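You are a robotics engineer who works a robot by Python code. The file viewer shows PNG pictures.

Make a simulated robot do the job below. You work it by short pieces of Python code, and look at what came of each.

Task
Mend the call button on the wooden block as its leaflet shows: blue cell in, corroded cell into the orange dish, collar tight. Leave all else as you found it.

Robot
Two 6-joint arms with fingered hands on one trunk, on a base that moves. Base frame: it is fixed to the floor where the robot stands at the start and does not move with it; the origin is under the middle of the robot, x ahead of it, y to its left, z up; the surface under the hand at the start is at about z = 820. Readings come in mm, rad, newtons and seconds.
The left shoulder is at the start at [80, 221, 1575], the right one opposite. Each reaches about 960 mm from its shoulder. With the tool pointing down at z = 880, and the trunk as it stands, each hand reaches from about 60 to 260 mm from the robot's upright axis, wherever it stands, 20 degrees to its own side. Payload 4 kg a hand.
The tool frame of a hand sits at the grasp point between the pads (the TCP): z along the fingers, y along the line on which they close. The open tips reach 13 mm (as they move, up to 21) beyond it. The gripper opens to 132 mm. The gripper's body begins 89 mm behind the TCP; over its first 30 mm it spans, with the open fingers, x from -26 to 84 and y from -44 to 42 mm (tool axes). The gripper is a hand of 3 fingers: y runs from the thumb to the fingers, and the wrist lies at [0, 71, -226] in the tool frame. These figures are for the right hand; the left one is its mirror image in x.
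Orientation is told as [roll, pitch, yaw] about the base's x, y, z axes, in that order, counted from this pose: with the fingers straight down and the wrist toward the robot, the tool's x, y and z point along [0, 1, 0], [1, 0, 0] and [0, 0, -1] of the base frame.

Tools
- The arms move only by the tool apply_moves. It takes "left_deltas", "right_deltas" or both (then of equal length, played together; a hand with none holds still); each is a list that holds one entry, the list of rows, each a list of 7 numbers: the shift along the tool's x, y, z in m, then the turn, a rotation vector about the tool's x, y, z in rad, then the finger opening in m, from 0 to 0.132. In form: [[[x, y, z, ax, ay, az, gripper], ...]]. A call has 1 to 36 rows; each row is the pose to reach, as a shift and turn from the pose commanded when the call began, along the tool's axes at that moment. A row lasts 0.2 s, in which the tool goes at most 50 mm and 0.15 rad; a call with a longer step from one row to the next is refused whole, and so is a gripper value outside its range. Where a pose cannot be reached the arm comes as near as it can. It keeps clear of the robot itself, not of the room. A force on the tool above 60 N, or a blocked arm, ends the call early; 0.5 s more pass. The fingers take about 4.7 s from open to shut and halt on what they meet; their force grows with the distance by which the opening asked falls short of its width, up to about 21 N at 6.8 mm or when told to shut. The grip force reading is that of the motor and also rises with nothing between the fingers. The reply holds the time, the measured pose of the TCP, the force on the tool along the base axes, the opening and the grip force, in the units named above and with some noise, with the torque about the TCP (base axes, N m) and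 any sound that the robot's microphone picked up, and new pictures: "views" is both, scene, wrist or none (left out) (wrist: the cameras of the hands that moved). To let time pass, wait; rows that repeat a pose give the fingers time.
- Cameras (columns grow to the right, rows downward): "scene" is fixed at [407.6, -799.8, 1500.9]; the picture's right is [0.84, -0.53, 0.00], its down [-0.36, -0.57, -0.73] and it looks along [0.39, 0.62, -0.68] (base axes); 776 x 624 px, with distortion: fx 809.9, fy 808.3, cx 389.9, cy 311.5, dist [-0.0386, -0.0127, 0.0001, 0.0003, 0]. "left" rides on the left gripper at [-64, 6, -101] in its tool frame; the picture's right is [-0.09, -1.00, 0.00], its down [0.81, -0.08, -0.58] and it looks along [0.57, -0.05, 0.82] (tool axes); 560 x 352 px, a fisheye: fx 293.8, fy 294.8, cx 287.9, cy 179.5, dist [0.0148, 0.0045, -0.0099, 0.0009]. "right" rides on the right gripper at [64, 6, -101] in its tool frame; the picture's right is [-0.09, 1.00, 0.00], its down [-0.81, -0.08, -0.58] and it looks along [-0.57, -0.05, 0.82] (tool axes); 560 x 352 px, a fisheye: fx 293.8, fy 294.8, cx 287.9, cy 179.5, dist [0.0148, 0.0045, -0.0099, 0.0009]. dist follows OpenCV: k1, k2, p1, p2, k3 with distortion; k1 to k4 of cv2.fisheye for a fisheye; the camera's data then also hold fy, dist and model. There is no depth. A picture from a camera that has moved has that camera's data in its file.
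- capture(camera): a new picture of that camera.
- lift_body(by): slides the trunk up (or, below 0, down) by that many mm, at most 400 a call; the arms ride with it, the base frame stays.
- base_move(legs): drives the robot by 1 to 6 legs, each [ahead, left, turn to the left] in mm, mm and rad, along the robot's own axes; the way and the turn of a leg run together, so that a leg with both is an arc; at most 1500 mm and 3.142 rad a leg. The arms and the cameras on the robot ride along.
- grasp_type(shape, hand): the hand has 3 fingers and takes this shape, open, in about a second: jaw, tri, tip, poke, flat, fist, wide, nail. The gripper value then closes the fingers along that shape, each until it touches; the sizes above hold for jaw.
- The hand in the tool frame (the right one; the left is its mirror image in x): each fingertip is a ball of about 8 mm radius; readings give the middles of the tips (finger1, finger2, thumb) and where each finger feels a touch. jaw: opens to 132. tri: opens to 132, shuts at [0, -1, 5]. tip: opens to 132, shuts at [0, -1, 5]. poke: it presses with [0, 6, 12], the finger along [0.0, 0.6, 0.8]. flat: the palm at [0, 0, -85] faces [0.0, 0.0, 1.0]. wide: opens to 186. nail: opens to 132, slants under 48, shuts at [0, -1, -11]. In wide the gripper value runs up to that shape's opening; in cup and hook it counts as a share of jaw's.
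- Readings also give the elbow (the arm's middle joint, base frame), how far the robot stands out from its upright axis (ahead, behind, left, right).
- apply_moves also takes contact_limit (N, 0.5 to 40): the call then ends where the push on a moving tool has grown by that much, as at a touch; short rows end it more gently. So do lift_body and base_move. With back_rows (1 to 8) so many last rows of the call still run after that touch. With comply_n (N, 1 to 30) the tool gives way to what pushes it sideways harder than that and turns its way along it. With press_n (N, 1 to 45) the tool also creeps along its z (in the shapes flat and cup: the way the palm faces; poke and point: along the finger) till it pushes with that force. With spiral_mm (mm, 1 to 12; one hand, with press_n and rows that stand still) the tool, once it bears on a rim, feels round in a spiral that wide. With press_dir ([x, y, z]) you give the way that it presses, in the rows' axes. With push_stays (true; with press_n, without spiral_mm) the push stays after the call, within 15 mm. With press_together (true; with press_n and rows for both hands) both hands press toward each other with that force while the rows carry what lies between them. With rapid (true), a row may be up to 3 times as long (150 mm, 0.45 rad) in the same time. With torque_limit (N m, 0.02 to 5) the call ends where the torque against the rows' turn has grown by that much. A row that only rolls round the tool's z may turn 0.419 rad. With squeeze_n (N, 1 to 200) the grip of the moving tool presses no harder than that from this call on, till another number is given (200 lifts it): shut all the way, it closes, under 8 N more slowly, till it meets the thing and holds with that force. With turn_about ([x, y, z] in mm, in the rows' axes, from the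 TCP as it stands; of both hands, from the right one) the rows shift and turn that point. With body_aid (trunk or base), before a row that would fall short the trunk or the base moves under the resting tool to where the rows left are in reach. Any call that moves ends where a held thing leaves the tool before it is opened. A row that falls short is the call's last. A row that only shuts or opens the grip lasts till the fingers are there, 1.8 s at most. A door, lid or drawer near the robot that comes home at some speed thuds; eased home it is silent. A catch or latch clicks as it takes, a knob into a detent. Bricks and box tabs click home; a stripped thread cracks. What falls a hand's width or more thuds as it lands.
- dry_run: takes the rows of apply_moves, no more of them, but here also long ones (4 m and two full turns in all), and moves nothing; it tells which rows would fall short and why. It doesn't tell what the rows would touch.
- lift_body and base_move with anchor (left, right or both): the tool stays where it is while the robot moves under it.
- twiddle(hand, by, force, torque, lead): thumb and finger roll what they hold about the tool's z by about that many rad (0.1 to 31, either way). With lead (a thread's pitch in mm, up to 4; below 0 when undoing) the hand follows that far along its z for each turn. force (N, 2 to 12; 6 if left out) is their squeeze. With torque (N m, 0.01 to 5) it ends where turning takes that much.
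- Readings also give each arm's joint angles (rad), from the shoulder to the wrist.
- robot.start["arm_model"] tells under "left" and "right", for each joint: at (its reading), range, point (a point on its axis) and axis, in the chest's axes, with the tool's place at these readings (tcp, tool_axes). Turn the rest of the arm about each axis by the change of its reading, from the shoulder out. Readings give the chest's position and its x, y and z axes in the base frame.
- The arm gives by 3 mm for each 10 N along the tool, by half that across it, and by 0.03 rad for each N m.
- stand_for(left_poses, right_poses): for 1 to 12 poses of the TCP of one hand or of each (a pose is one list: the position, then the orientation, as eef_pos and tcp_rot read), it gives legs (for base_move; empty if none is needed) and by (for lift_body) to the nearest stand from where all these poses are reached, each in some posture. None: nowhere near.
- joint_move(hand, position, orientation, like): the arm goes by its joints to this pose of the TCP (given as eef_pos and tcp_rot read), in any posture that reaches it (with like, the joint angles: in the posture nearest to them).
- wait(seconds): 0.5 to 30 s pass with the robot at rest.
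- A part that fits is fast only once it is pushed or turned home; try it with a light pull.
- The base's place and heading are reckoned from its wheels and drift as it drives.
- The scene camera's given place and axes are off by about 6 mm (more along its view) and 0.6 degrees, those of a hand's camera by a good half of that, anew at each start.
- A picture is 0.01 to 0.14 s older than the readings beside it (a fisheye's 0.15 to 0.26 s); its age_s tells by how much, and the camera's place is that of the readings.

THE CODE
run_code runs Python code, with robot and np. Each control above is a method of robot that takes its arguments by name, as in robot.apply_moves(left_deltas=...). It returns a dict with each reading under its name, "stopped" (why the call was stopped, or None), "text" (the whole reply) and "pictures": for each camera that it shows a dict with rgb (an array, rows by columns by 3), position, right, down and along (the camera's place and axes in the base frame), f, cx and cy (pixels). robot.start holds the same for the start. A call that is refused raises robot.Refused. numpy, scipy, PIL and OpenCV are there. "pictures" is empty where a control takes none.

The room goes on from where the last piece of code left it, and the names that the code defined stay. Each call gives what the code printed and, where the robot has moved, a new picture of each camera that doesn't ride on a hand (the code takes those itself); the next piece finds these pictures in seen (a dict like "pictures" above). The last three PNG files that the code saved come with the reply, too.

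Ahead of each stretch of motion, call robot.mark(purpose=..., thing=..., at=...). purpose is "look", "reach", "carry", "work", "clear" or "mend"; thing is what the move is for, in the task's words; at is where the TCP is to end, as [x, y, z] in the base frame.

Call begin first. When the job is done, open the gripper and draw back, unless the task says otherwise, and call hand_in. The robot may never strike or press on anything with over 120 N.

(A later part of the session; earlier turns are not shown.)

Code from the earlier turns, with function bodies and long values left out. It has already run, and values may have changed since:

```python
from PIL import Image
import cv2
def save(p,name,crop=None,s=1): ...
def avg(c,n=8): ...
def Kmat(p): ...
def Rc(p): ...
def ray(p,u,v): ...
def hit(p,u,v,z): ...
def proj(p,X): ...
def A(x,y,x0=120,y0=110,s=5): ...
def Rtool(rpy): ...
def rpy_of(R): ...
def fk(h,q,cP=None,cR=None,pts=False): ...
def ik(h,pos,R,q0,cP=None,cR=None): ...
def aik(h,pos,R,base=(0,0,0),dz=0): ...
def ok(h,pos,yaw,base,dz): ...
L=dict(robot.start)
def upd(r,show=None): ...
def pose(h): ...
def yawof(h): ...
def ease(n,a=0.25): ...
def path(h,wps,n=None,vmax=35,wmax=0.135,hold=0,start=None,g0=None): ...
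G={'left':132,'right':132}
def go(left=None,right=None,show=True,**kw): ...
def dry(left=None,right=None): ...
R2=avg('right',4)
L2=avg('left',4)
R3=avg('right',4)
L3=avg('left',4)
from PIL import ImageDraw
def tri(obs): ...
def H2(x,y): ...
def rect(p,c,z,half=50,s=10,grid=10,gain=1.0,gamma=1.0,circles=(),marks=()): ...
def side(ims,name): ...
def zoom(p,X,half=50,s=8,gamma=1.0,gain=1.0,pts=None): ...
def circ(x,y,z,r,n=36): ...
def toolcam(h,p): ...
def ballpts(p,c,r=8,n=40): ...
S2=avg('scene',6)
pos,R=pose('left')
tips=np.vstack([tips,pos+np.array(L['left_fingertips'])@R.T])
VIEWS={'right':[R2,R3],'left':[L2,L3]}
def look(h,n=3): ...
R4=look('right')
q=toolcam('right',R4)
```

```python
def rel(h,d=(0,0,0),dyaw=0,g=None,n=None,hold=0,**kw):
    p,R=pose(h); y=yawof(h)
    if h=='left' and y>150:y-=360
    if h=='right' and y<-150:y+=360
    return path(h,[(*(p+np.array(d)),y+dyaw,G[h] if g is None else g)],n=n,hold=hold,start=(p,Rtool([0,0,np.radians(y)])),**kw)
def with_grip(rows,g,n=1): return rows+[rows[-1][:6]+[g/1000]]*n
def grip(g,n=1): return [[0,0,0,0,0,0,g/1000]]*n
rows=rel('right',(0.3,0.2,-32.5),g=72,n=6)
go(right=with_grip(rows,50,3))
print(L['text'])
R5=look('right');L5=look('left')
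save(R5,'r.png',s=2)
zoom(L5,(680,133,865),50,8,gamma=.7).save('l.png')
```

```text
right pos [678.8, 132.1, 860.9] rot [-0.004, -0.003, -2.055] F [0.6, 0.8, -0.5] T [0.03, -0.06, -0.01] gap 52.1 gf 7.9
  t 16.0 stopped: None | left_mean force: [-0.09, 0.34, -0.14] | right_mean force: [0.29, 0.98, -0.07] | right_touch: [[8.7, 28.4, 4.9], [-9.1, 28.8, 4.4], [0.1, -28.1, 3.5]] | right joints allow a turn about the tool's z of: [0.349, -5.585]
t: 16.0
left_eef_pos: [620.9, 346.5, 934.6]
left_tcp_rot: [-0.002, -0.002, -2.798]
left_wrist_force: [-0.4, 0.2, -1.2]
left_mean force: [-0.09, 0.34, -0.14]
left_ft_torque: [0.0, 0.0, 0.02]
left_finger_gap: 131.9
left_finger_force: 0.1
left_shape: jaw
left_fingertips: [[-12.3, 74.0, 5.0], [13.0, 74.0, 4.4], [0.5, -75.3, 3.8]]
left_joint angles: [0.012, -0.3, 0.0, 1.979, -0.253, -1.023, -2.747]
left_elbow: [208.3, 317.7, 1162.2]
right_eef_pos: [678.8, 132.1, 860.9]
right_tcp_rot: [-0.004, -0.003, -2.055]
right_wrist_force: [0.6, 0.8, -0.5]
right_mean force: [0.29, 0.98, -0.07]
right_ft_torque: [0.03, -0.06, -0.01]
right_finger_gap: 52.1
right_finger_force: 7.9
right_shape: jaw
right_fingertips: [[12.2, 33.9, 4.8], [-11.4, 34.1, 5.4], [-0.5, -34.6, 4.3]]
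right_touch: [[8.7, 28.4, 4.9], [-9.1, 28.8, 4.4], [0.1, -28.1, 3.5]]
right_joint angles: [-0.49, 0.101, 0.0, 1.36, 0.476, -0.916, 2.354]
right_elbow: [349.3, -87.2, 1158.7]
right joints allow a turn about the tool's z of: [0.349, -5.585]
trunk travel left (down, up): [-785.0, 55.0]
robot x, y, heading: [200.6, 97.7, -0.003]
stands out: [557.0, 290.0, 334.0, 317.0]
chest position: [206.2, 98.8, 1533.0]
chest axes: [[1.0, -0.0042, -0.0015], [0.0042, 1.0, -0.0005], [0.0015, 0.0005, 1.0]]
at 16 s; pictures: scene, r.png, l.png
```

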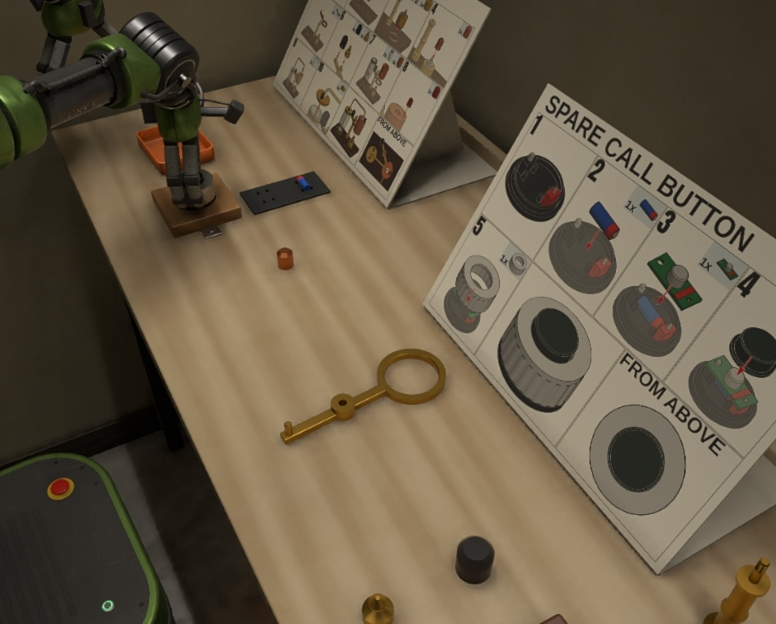

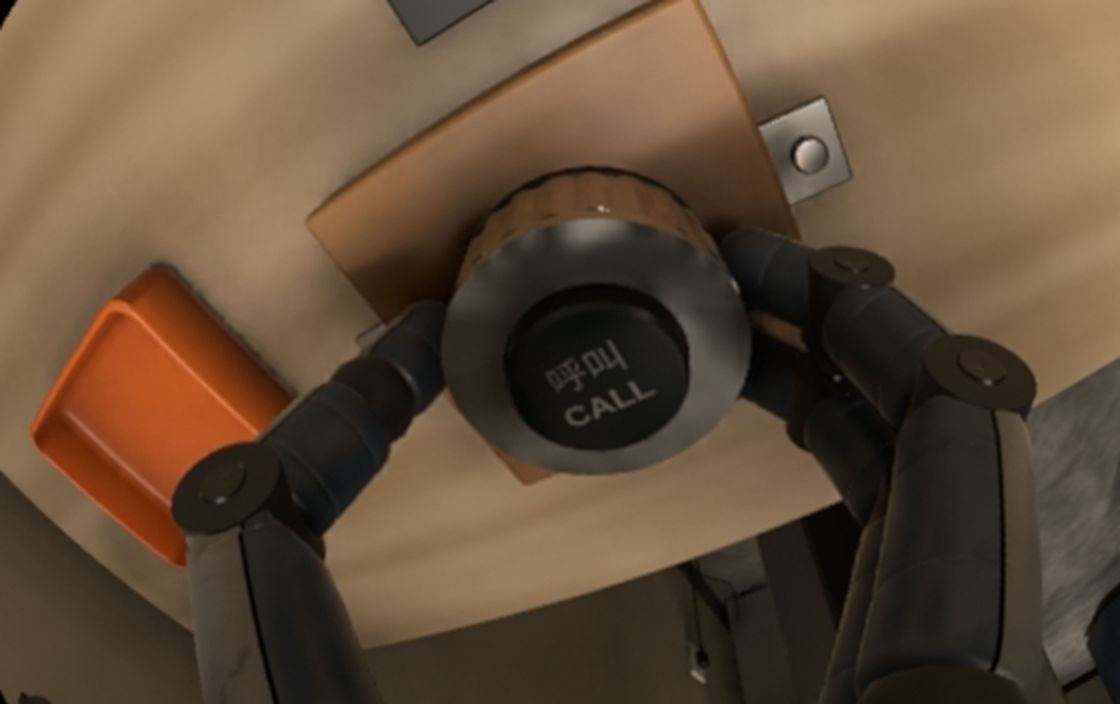

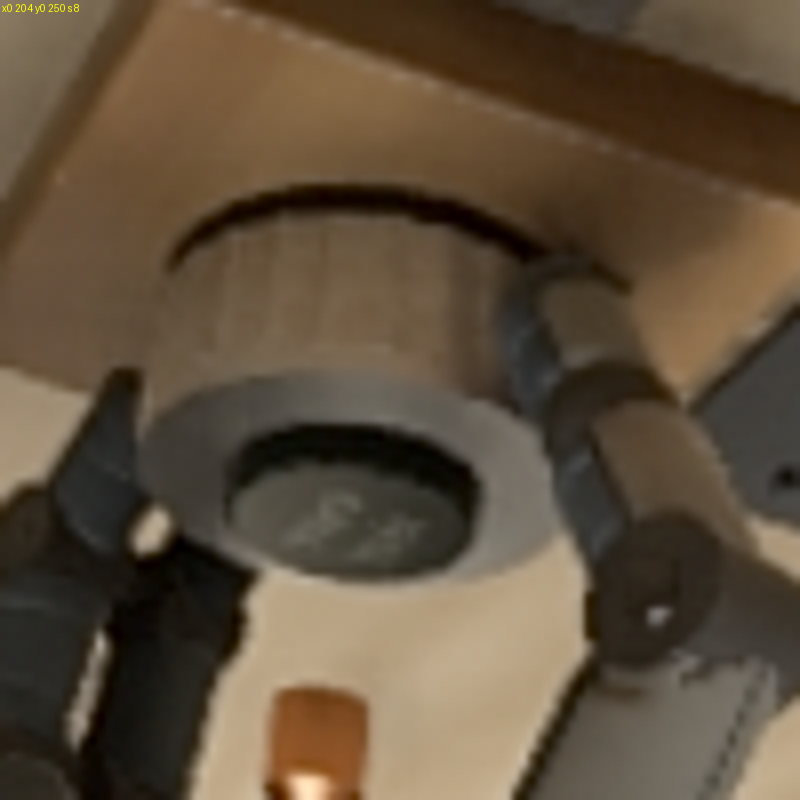

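```python
robot.mark(purpose="work",thing="collar",at=[679,132.5,862])
def turn(ang,g,rise=0,n=None,hold=0,shift=(0,0)):
    # ang: degrees anticlockwise from above
    a=np.radians(ang)
    if n is None: n=int(np.ceil(abs(a)/0.2*1.3))+1
    p,R=pose('right'); d=R.T@np.array([shift[0],shift[1],rise])/1000
    rows=[[*(float(x) for x in d*u),0,0,float(-a*u),g/1000] for u in ease(n)]
    return rows+[rows[-1]]*hold
go(right=grip(44)+turn(60,44,rise=0.3,n=9),torque_limit=1.5,turn_about=[0,0.9,0])
print(L['right_fingertips'])
R6=look('right');L6=look('left')
save(R6,'r.png',s=2)
side([zoom(L5,(680,133,865),40,8,gamma=.7),zoom(L6,(680,133,865),40,8,gamma=.7)],'l.png')
side([zoom(R5,(298,140),90,4,gamma=.7),zoom(R6,(298,140),90,4,gamma=.7)],'a.png')
```

```text
right pos [677.6, 133.8, 859.7] rot [-0.002, -0.001, -1.015] F [0.2, -1.4, -0.2] T [-0.1, -0.08, -0.08] gap 51.5 gf 21.0
  t 18.5 stopped: None | right_touch: [[9.6, 28.8, 4.8], [-10.0, 29.4, 4.4], [-0.1, -27.6, 2.4]] | right joints allow a turn about the tool's z of: [1.396, -4.538]
[[12.2, 33.9, 4.8], [-11.4, 34.1, 5.4], [-0.2, -32.6, 3.0]]
at 18 s; pictures: scene, r.png, l.png, a.png
```

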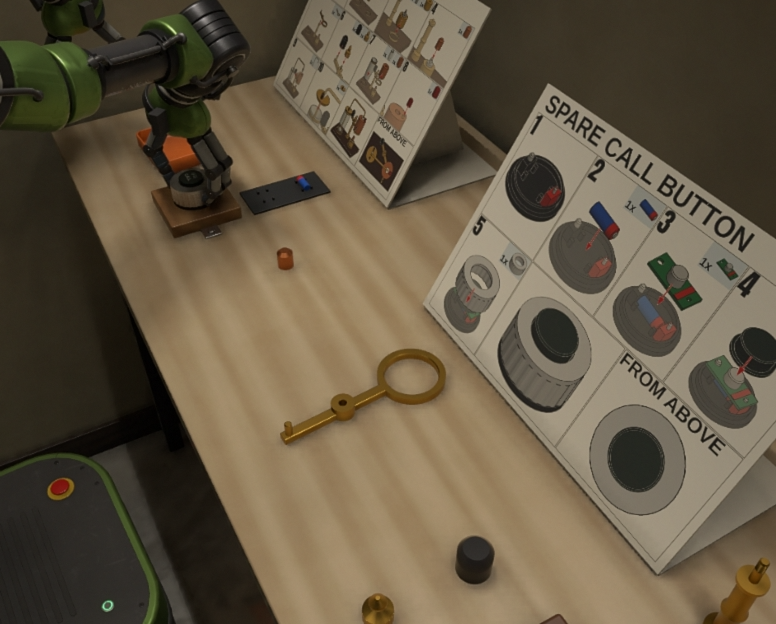

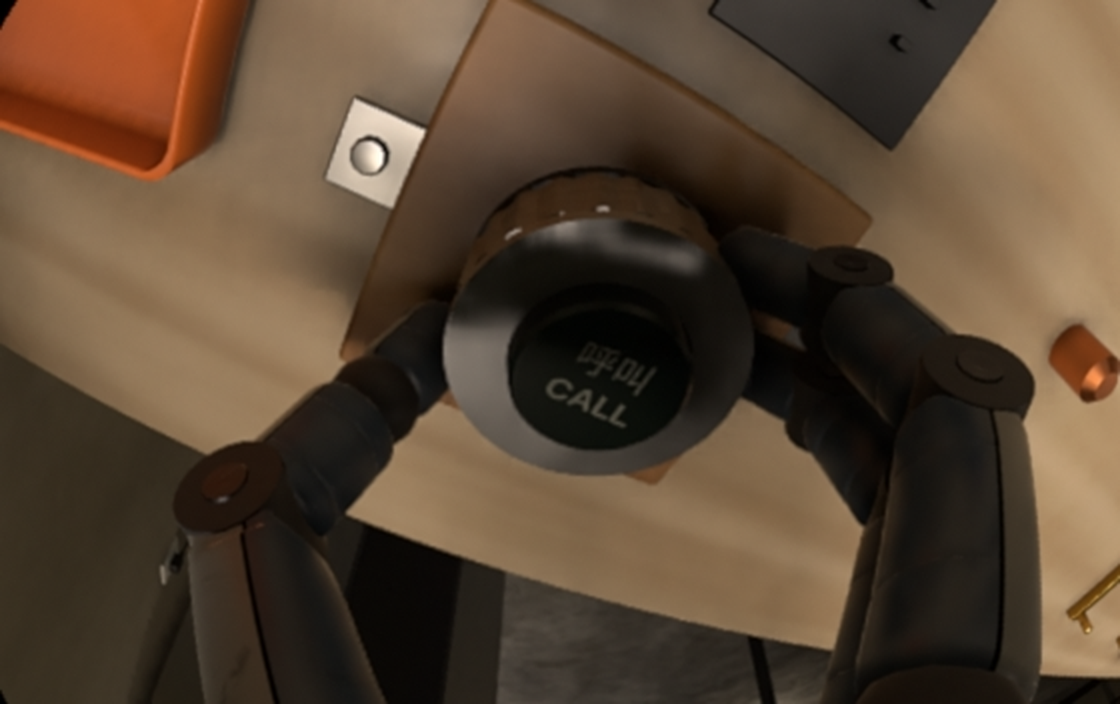

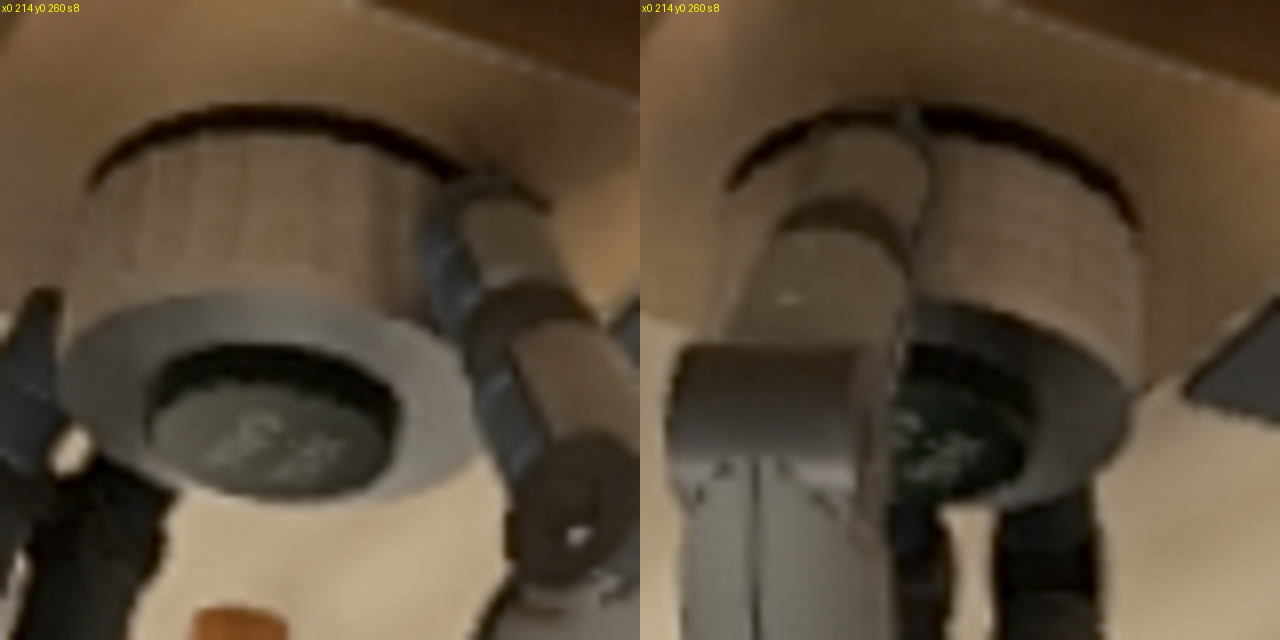

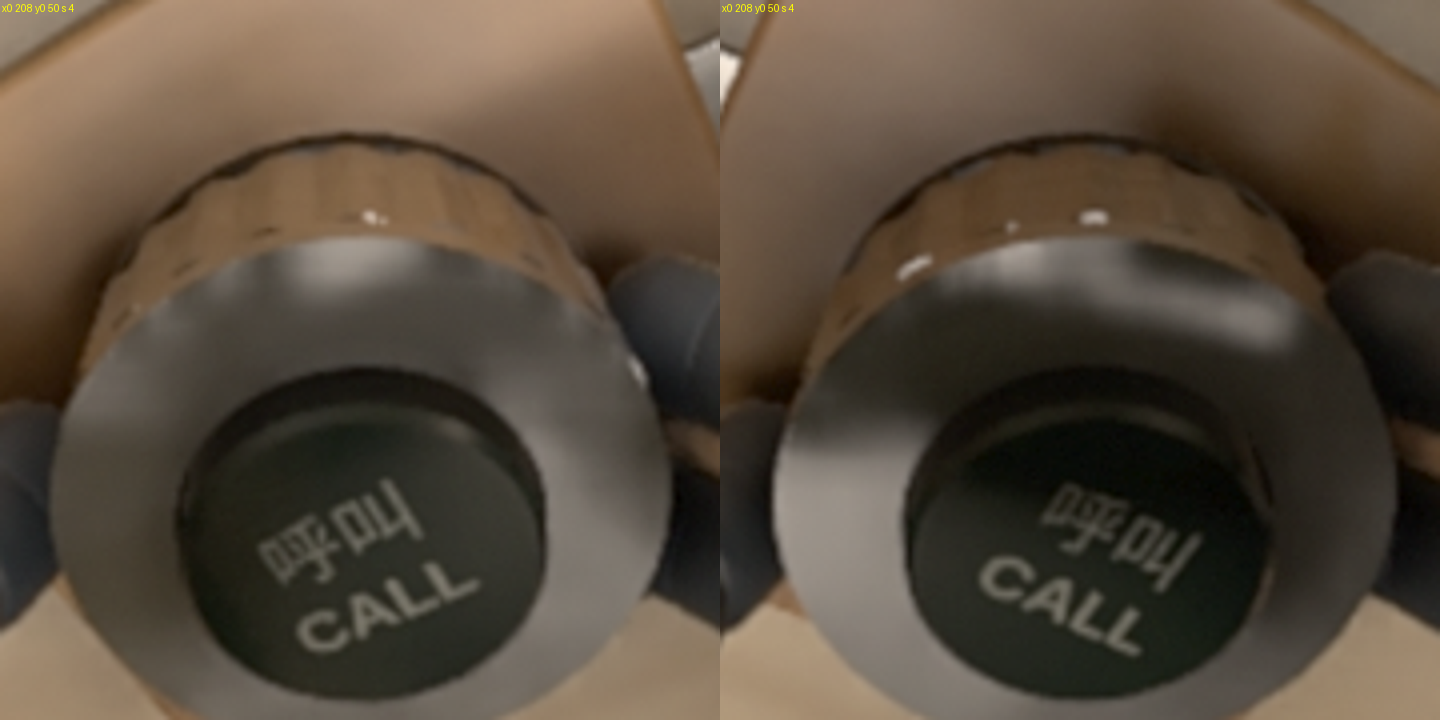

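```python
go(right=turn(125,44,rise=1.2,n=11),torque_limit=1.0,turn_about=[0,1.3,0])
R7=look('right');L7=look('left')
if np.linalg.norm(L['right_wrist_force'])<10 and not L['stopped']:
    go(right=turn(122,44,rise=1.2,n=11),torque_limit=1.0,turn_about=[0,1.3,0])
R8=look('right');L8=look('left')
print(L['right_joint angles'],L['chest position'])
side([Image.fromarray(R7['rgb']),Image.fromarray(R8['rgb'])],'r.png')
side([zoom(p,(680,133,865),40,6,gamma=.7) for p in (L5,L7,L8)],'l.png')
side([zoom(R7,(298,160),90,4,gamma=.7),zoom(R8,(298,160),90,4,gamma=.7)],'a.png')
```

```text
right pos [677.9, 130.1, 860.8] rot [0.006, 0.002, 1.168] F [1.4, -1.7, -4.0] T [0.11, -0.06, -0.03] gap 51.5 gf 21.0
  t 21.2 stopped: None | right_touch: [[9.2, 28.4, 4.8], [-10.4, 28.5, 4.6], [-0.1, -28.7, 3.5]] | right joints allow a turn about the tool's z of: [3.665, -2.443]
right pos [679.5, 132.2, 862.0] rot [0.003, -0.003, -2.979] F [1.1, 0.9, -3.9] T [-0.01, 0.07, -0.02] gap 51.5 gf 21.1
  t 24.0 stopped: None | right_touch: [[8.9, 28.6, 4.6], [-10.6, 28.4, 3.9], [-0.5, -29.0, 3.4]] | right joints allow a turn about the tool's z of: [5.76, -0.175]
[-0.644, 0.089, 0.0, 1.379, -0.401, -0.869, -2.498] [205.6, 99.8, 1532.5]
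at 24 s; pictures: scene, r.png, l.png, a.png
```

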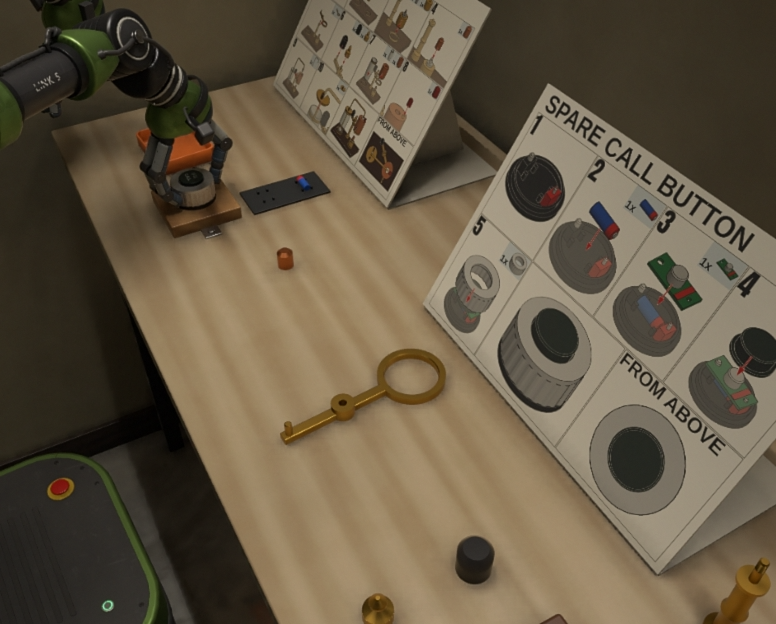

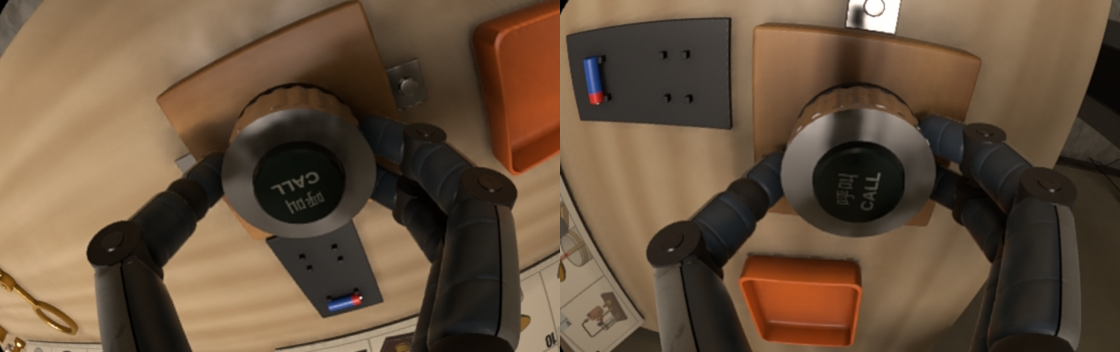

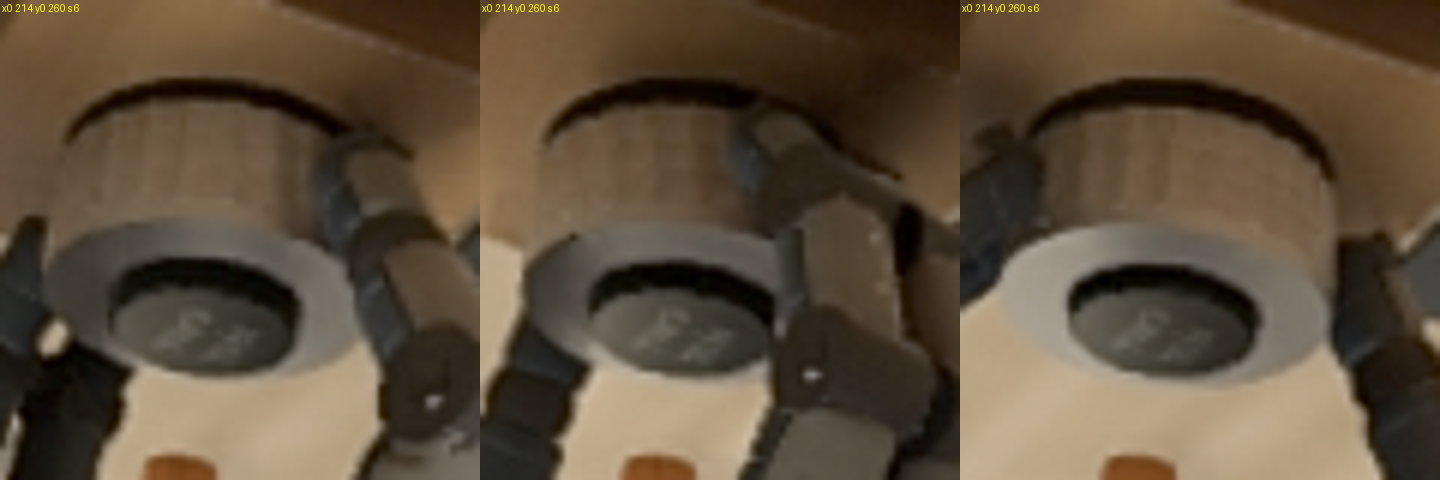

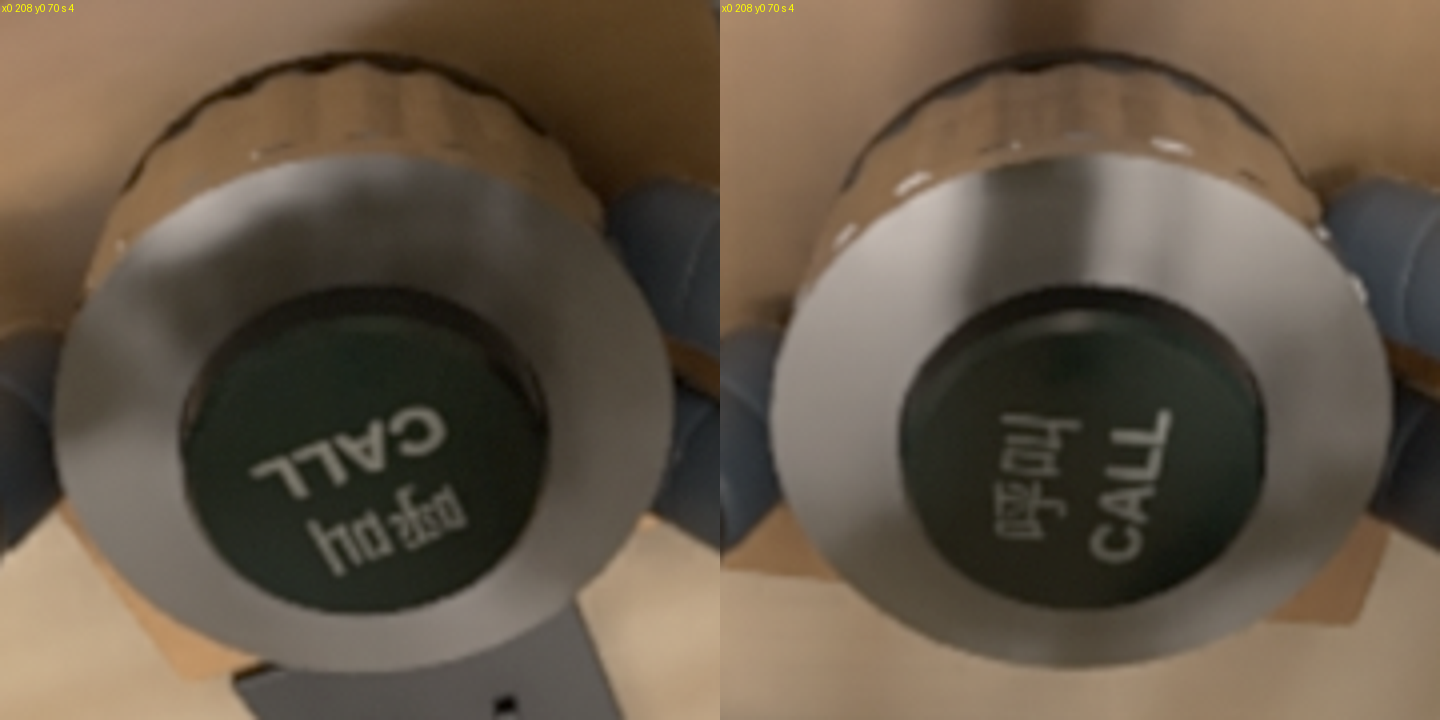

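```python
go(right=grip(67)+turn(-307,67,rise=-0.5,n=19)+[],turn_about=[0,1.0,0])
go(right=grip(44,2))
R9=look('right')
go(right=turn(120,44,rise=1.6,n=10),torque_limit=1.0,turn_about=[0,1.0,0])
R10=look('right');L10=look('left')
side([Image.fromarray(R9['rgb']),Image.fromarray(R10['rgb'])],'r.png')
side([zoom(p,(680,133,865),40,6,gamma=.7) for p in (L5,L8,L10)],'l.png')
```

```text
right pos [680.3, 133.3, 862.4] rot [-0.003, 0.005, -2.059] F [-0.1, -0.6, -0.4] T [-0.02, 0.03, -0.01] gap 66.2 gf 0.0
  t 29.7 stopped: None | right joints allow a turn about the tool's z of: [0.349, -5.585]
right pos [680.2, 133.4, 862.1] rot [-0.002, -0.001, -2.057] F [2.1, -0.1, 0.6] T [-0.08, 0.06, -0.04] gap 51.6 gf 21.0
  t 31.1 stopped: None | left_mean force: [0.15, 0.02, -0.01] | right_mean force: [0.45, 0.11, 0.33] | right_touch: [[9.7, 29.4, 5.3], [-8.8, 30.2, 5.4], [-0.5, -26.8, 3.0]] | right joints allow a turn about the tool's z of: [0.349, -5.585]
right pos [677.3, 131.4, 864.6] rot [-0.001, 0.001, 0.039] F [-1.1, 1.5, -4.3] T [0.02, -0.06, -0.05] gap 51.3 gf 20.9
  t 33.6 stopped: None | right_touch: [[9.3, 29.2, 4.5], [-8.8, 27.9, 4.9], [-0.5, -28.2, 4.0]] | right joints allow a turn about the tool's z of: [2.443, -3.491]
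at 34 s; pictures: scene, r.png, l.png
```

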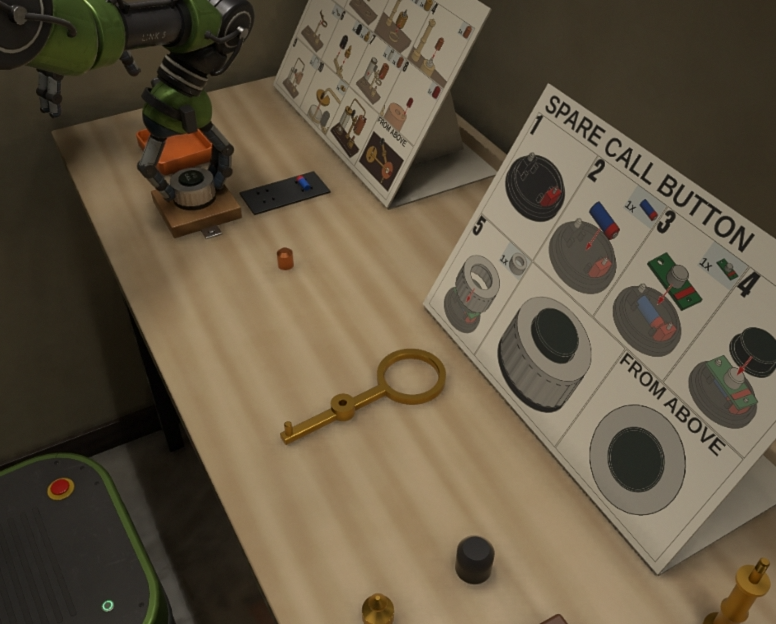

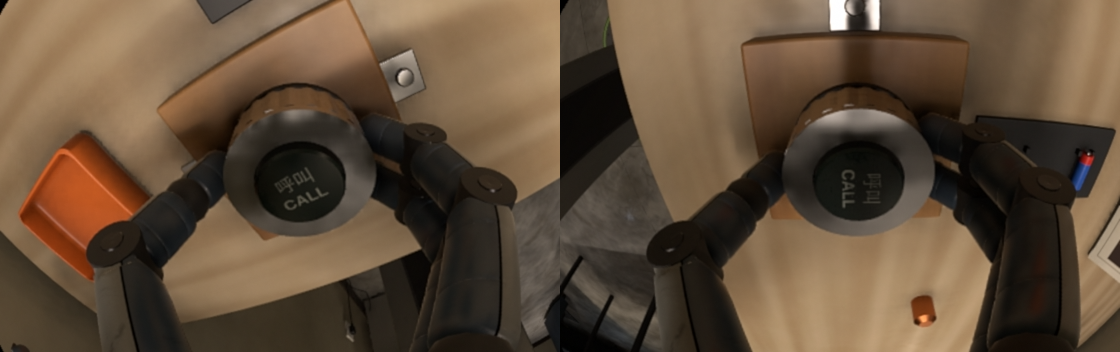

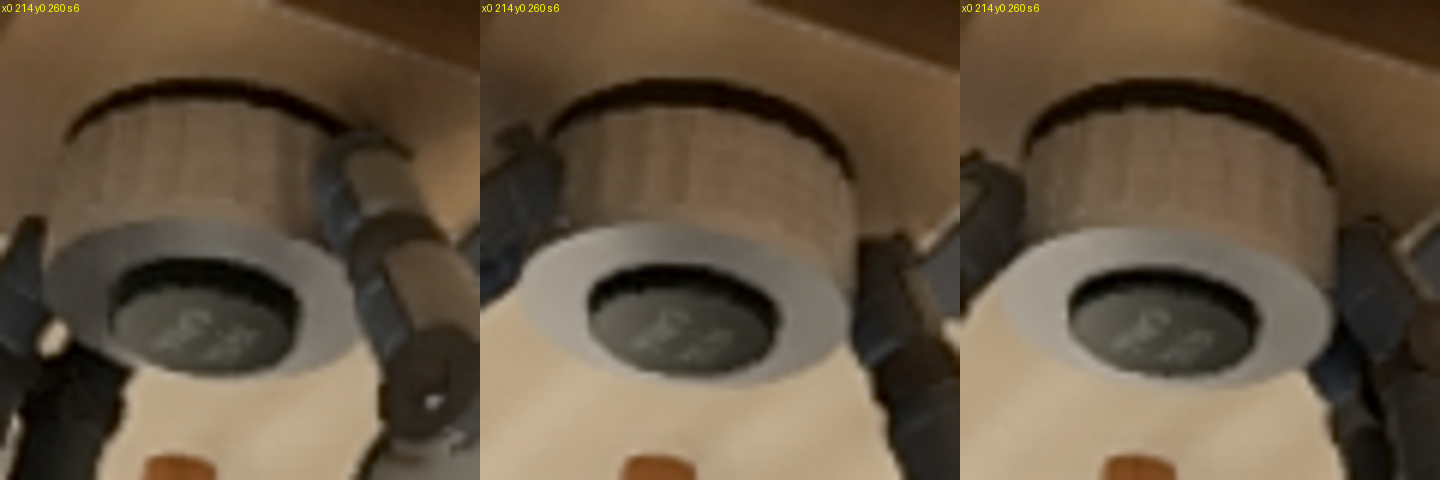

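```python
go(right=turn(125,44,rise=0.8,n=10),torque_limit=1.0,turn_about=[0,1.0,0])
R11=look('right');L11=look('left')
TOT=552
if L['right_wrist_force'][2]<-2.2:
    go(right=turn(62,44,rise=0.4,n=6),torque_limit=1.0,turn_about=[0,1.0,0]); TOT+=62
    R12=look('right');L12=look('left')
print(TOT)
side([Image.fromarray(R11['rgb']),Image.fromarray(VIEWS['right'][-1]['rgb'])],'r.png')
side([zoom(p,(680,133,865),40,6,gamma=.7) for p in (L10,L11,VIEWS['left'][-1])],'l.png')
```

```text
right pos [679.8, 131.4, 864.2] rot [0.009, 0.003, 2.225] F [-4.1, -1.4, -3.6] T [0.06, 0.05, -0.06] gap 51.4 gf 21.0
  t 36.0 stopped: None | right_touch: [[9.9, 29.4, 4.9], [-9.0, 30.3, 4.6], [-0.5, -27.5, 3.8]] | right joints allow a turn about the tool's z of: [4.712, -1.396]
right pos [680.2, 131.3, 864.8] rot [0.004, -0.001, -2.98] F [-0.5, 0.8, -4.5] T [0.03, 0.04, -0.06] gap 51.4 gf 20.8
  t 37.7 stopped: None | right_touch: [[10.2, 29.3, 5.4], [-9.3, 30.5, 4.8], [-1.0, -28.3, 4.6]] | right joints allow a turn about the tool's z of: [5.76, -0.175]
614
at 38 s; pictures: scene, r.png, l.png
```

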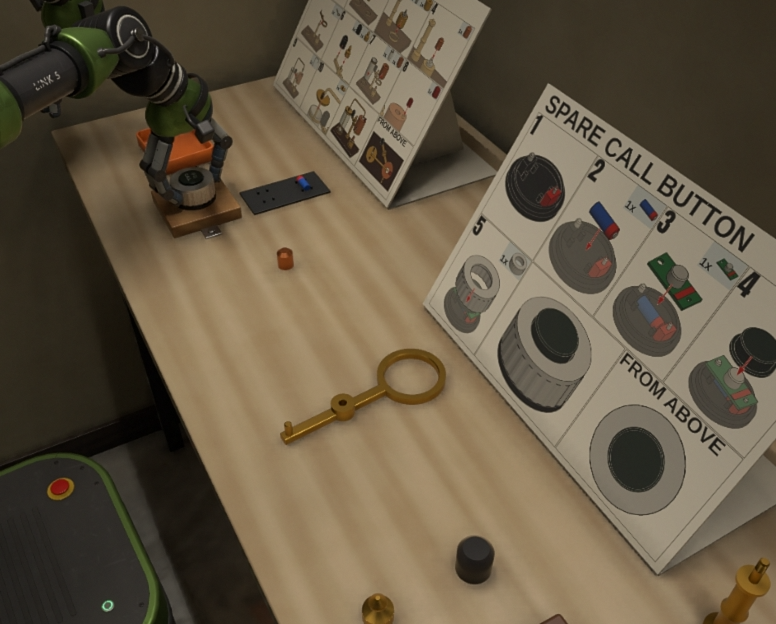

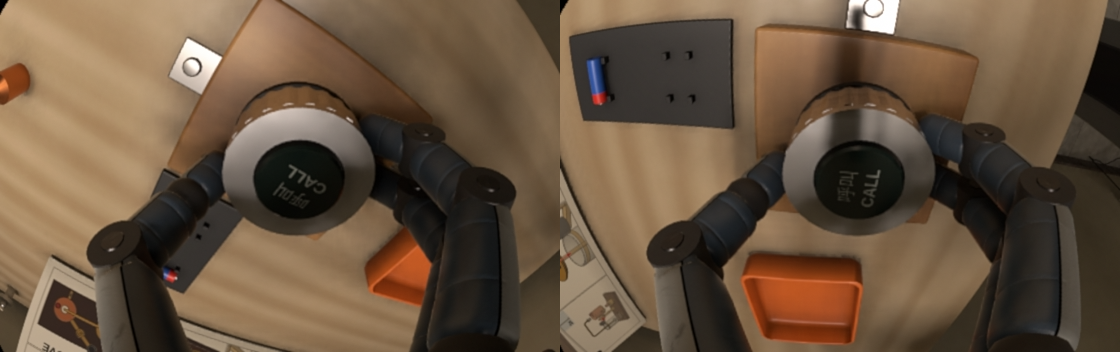

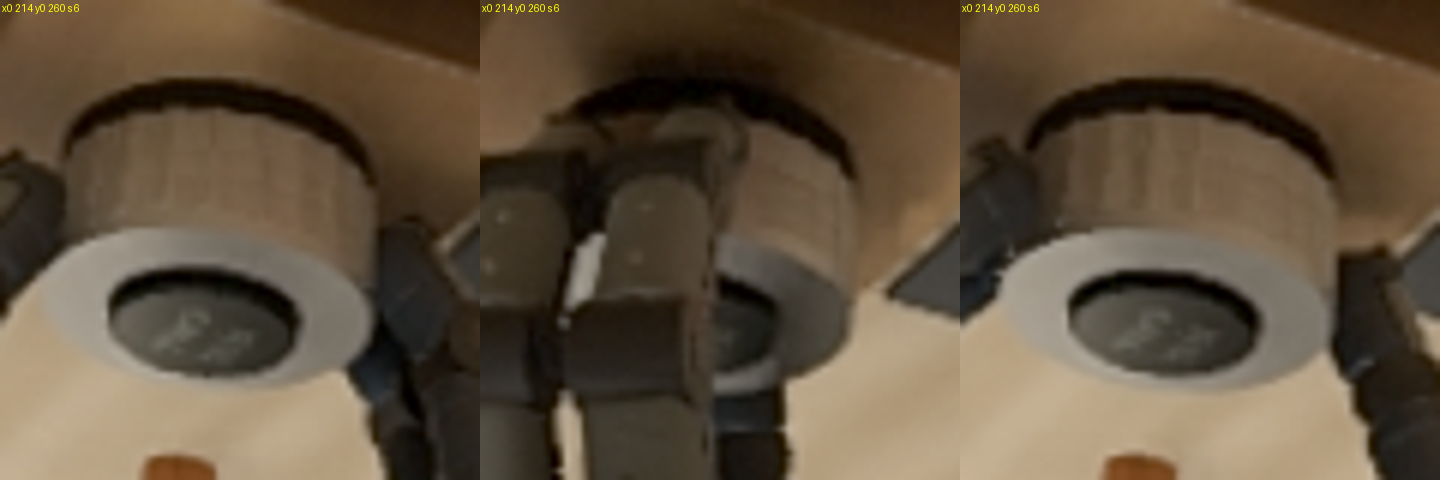

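```python
go(right=with_grip(grip(67)+turn(-307,67,rise=-1.0,n=19),44,2),turn_about=[0,1.0,0])
R13=look('right')
for ang,rise in((120,1.7),(95,.6),(92,.6)):
    go(right=turn(ang,44,rise=rise,n=9),torque_limit=1.0,turn_about=[0,1.0,0]); TOT+=ang
    look('right');look('left')
    if L['right_wrist_force'][2]>-2.2 or L['stopped']: break
print(TOT)
save(VIEWS['right'][-1],'r.png',s=2)
side([zoom(p,(680,133,865),40,6,gamma=.7) for p in VIEWS['left'][-3:]],'l.png')
```

```text
right pos [678.8, 134.6, 865.6] rot [-0.002, -0.003, -2.053] F [0.5, 1.4, 0.0] T [-0.06, 0.05, 0.07] gap 51.6 gf 20.9
  t 45.0 stopped: None | left_mean force: [-0.26, -0.06, -0.37] | right_mean force: [0.48, 1.5, -0.02] | right_touch: [[10.3, 30.1, 5.2], [-10.2, 28.9, 5.1], [0.7, -26.8, 3.9]] | right joints allow a turn about the tool's z of: [0.349, -5.585]
right pos [676.8, 131.7, 865.1] rot [0.0, -0.001, 0.035] F [-0.6, -0.1, -1.0] T [-0.02, -0.08, -0.03] gap 51.6 gf 20.5
  t 47.4 stopped: None | right_touch: [[9.4, 30.2, 5.2], [-10.1, 29.0, 4.6], [0.5, -28.0, 4.2]] | right joints allow a turn about the tool's z of: [2.443, -3.491]
734
at 47 s; pictures: scene, r.png, l.png
```

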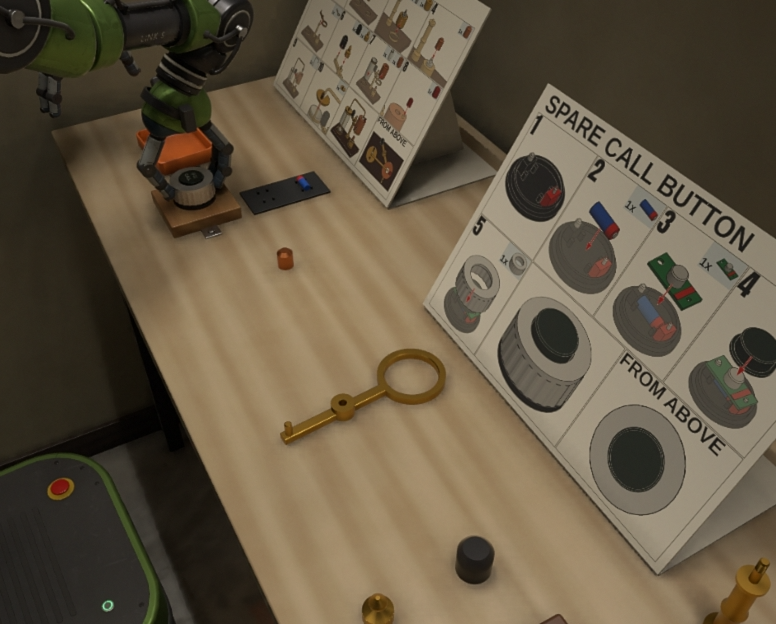

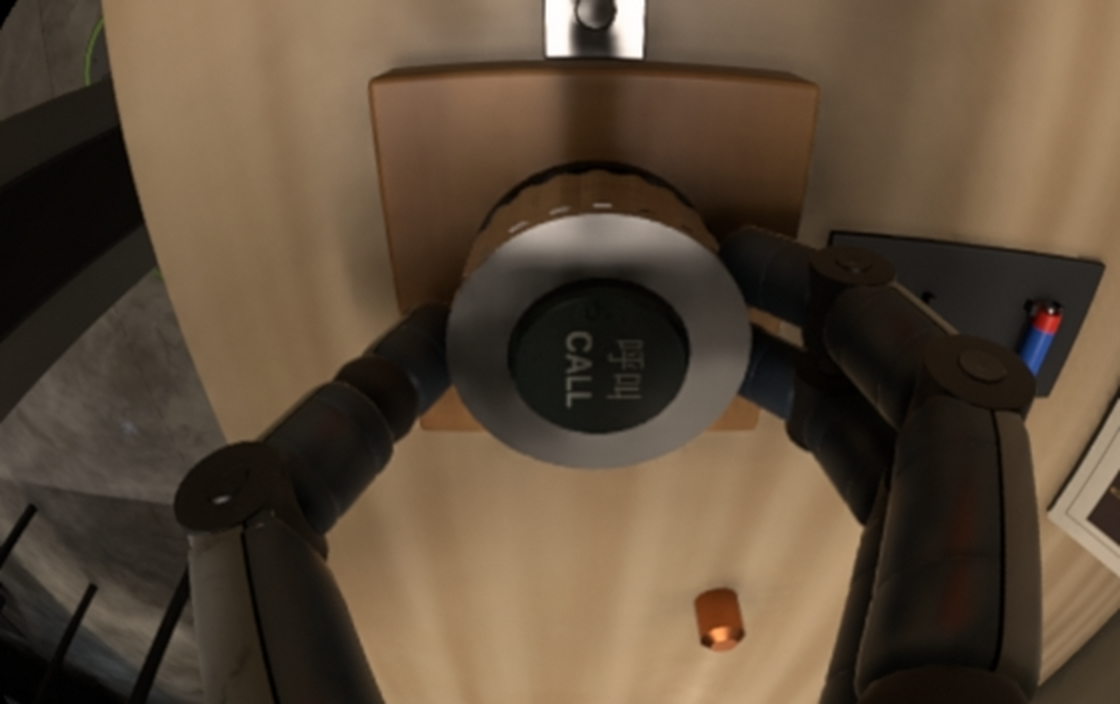

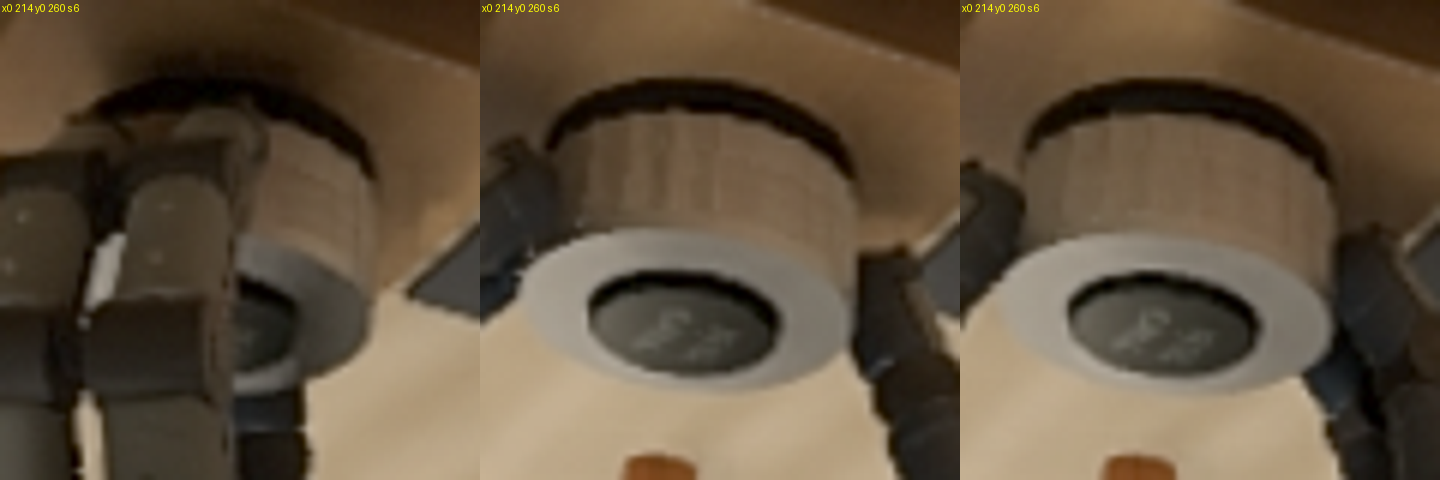

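```python
COLLAR_OFF=VIEWS['right'][-1]
robot.mark(purpose="carry",thing="collar",at=[600,-20,840])
rows=rel('right',(0,0,40),n=9)
dry(right=rows)
go(right=rows,contact_limit=6)
COLLAR_UP=look('right');Lx=look('left')
print(L['chest position'],L['right_joint angles'])
save(COLLAR_UP,'r.png',s=2)
Sx=avg('scene',6)
side([zoom(Lx,(680,133,865),45,8,gamma=.7),zoom(Sx,(193,185),45,8,gamma=.7)],'l.png')
```

```text
right hand would fall short: row 6, 7, 8, 9 (row 6: joint 5 at its end (1 is at the shoulder); short by 5.0 mm and 0.0 rad; the last pose is in reach with the trunk moved by 50.0 mm; with body_aid the robot looks for a place from which the rows are in reach)
right fingertips at the last pose, as now bent (base frame): [[713.0, 146.0, 902.0], [712.0, 121.0, 902.0], [645.0, 131.0, 903.0]]
right pos [676.9, 131.9, 865.1] rot [-0.001, -0.003, 0.033] F [-3.2, -2.5, -0.3] T [0.0, -0.09, -0.03] gap 51.5 gf 20.8
  t 48.6 stopped: stopped in row 3 (right hand): the force on the tool changed by as much as was asked; the commanded pose now lies on the row's line, as far along as the tool got | right_touch: [[8.8, 30.0, 4.4], [-9.6, 29.1, 5.5], [0.4, -27.8, 4.2]] | right joints allow a turn about the tool's z of: [2.443, -3.491] | stopped in row 3 (right hand): the force on the tool changed by as much as was asked; the commanded pose now lies on the row's line, as far along as the tool got
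[205.3, 99.7, 1531.3] [-0.51, 0.49, 0.0, 0.813, 0.314, -1.925, 0.487]
at 49 s; pictures: scene, r.png, l.png
```

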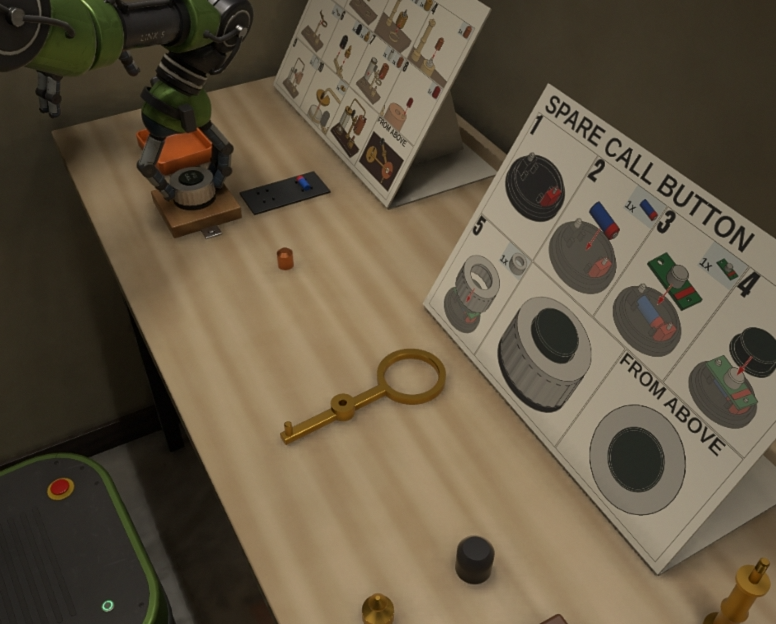

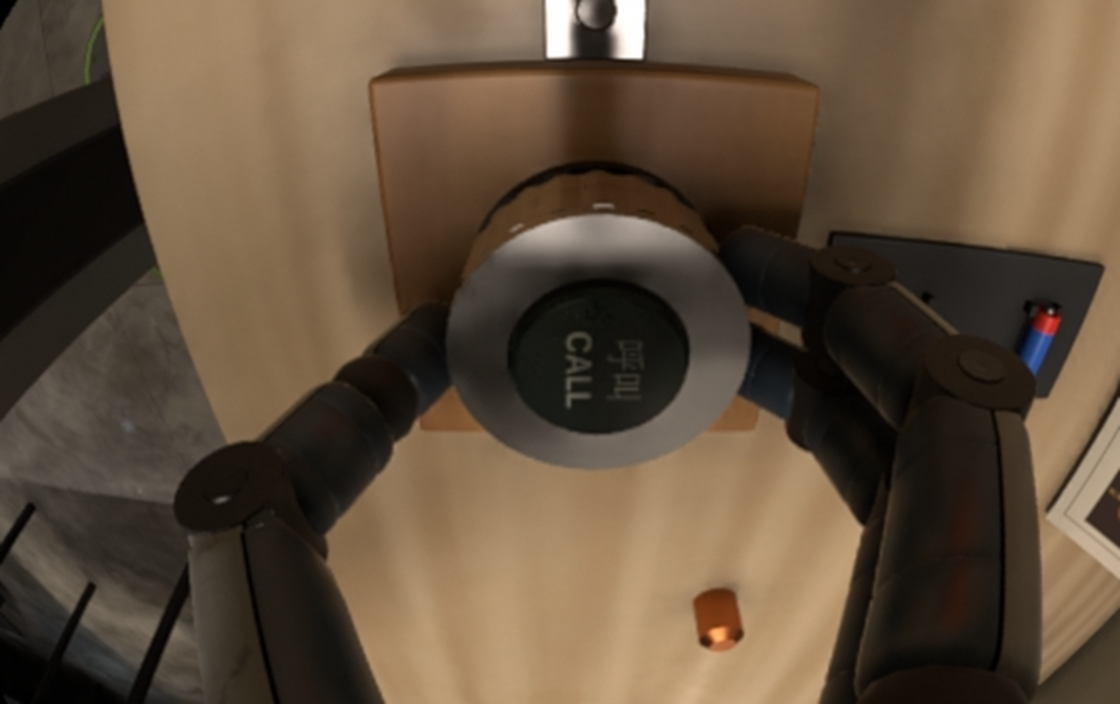

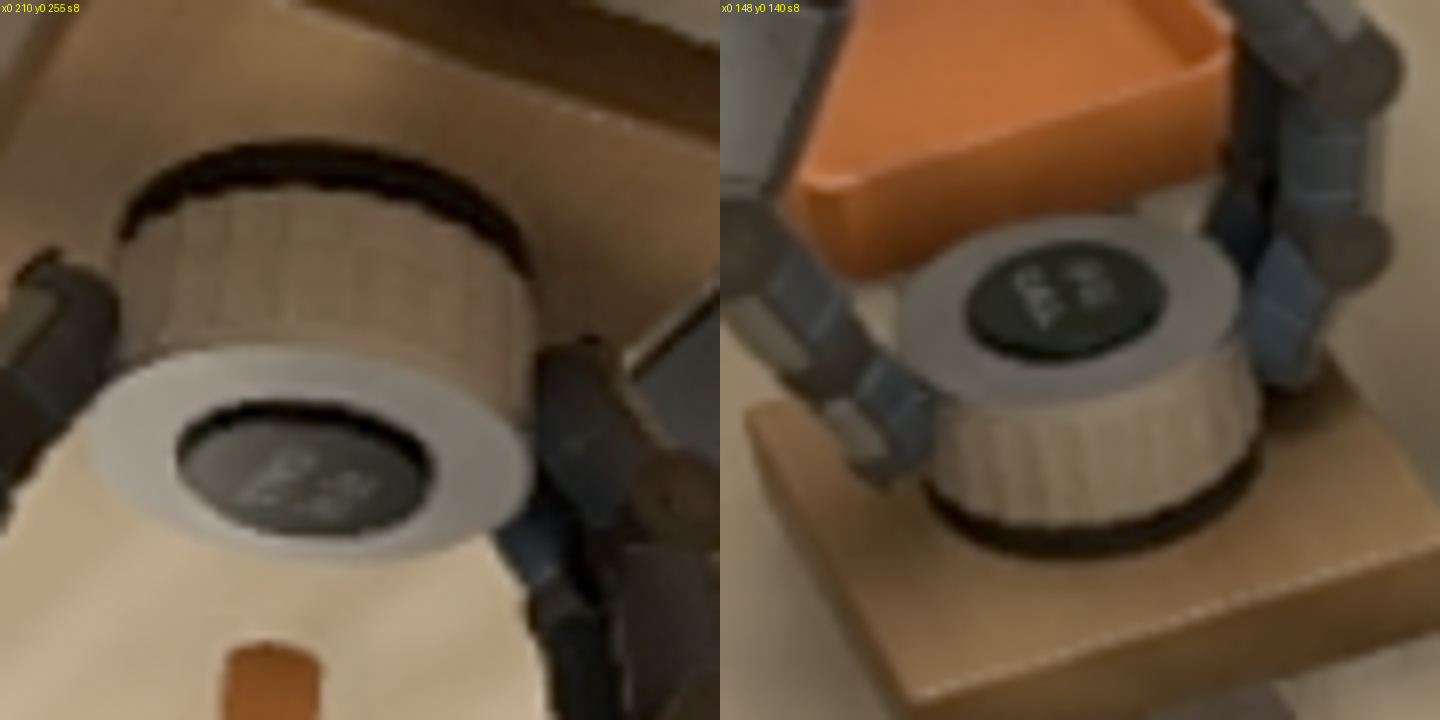

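```python
robot.mark(purpose="work",thing="collar",at=[679,132,867])
for ang,rise in((95,2.2),(92,.7)):
    go(right=turn(ang,44,rise=rise,n=8),torque_limit=1.0,turn_about=[0,1.0,0]); TOT+=ang
    look('right');look('left')
    if L['right_wrist_force'][2]>-1.8 or L['stopped']: break
print(TOT)
save(VIEWS['right'][-1],'r.png',s=2)
side([zoom(p,(680,133,865),40,6,gamma=.7) for p in VIEWS['left'][-3:]],'l.png')
```

```text
right pos [678.2, 130.7, 867.5] rot [0.002, -0.002, 1.691] F [0.5, -3.3, -8.2] T [0.12, 0.02, -0.04] gap 51.5 gf 21.5
  t 50.6 stopped: None | right_touch: [[9.5, 28.6, 4.5], [-9.7, 28.6, 4.9], [0.1, -28.1, 3.6]] | right joints allow a turn about the tool's z of: [4.189, -1.92]
right pos [681.0, 132.3, 870.4] rot [0.0, -0.002, -2.978] F [-0.7, 0.8, -0.2] T [0.01, 0.0, 0.02] gap 51.5 gf 21.3
  t 52.6 stopped: None | right_touch: [[9.2, 29.8, 5.3], [-10.1, 28.5, 5.0], [0.8, -27.0, 3.8]] | right joints allow a turn about the tool's z of: [5.76, -0.175]
921
at 53 s; pictures: scene, r.png, l.png
```

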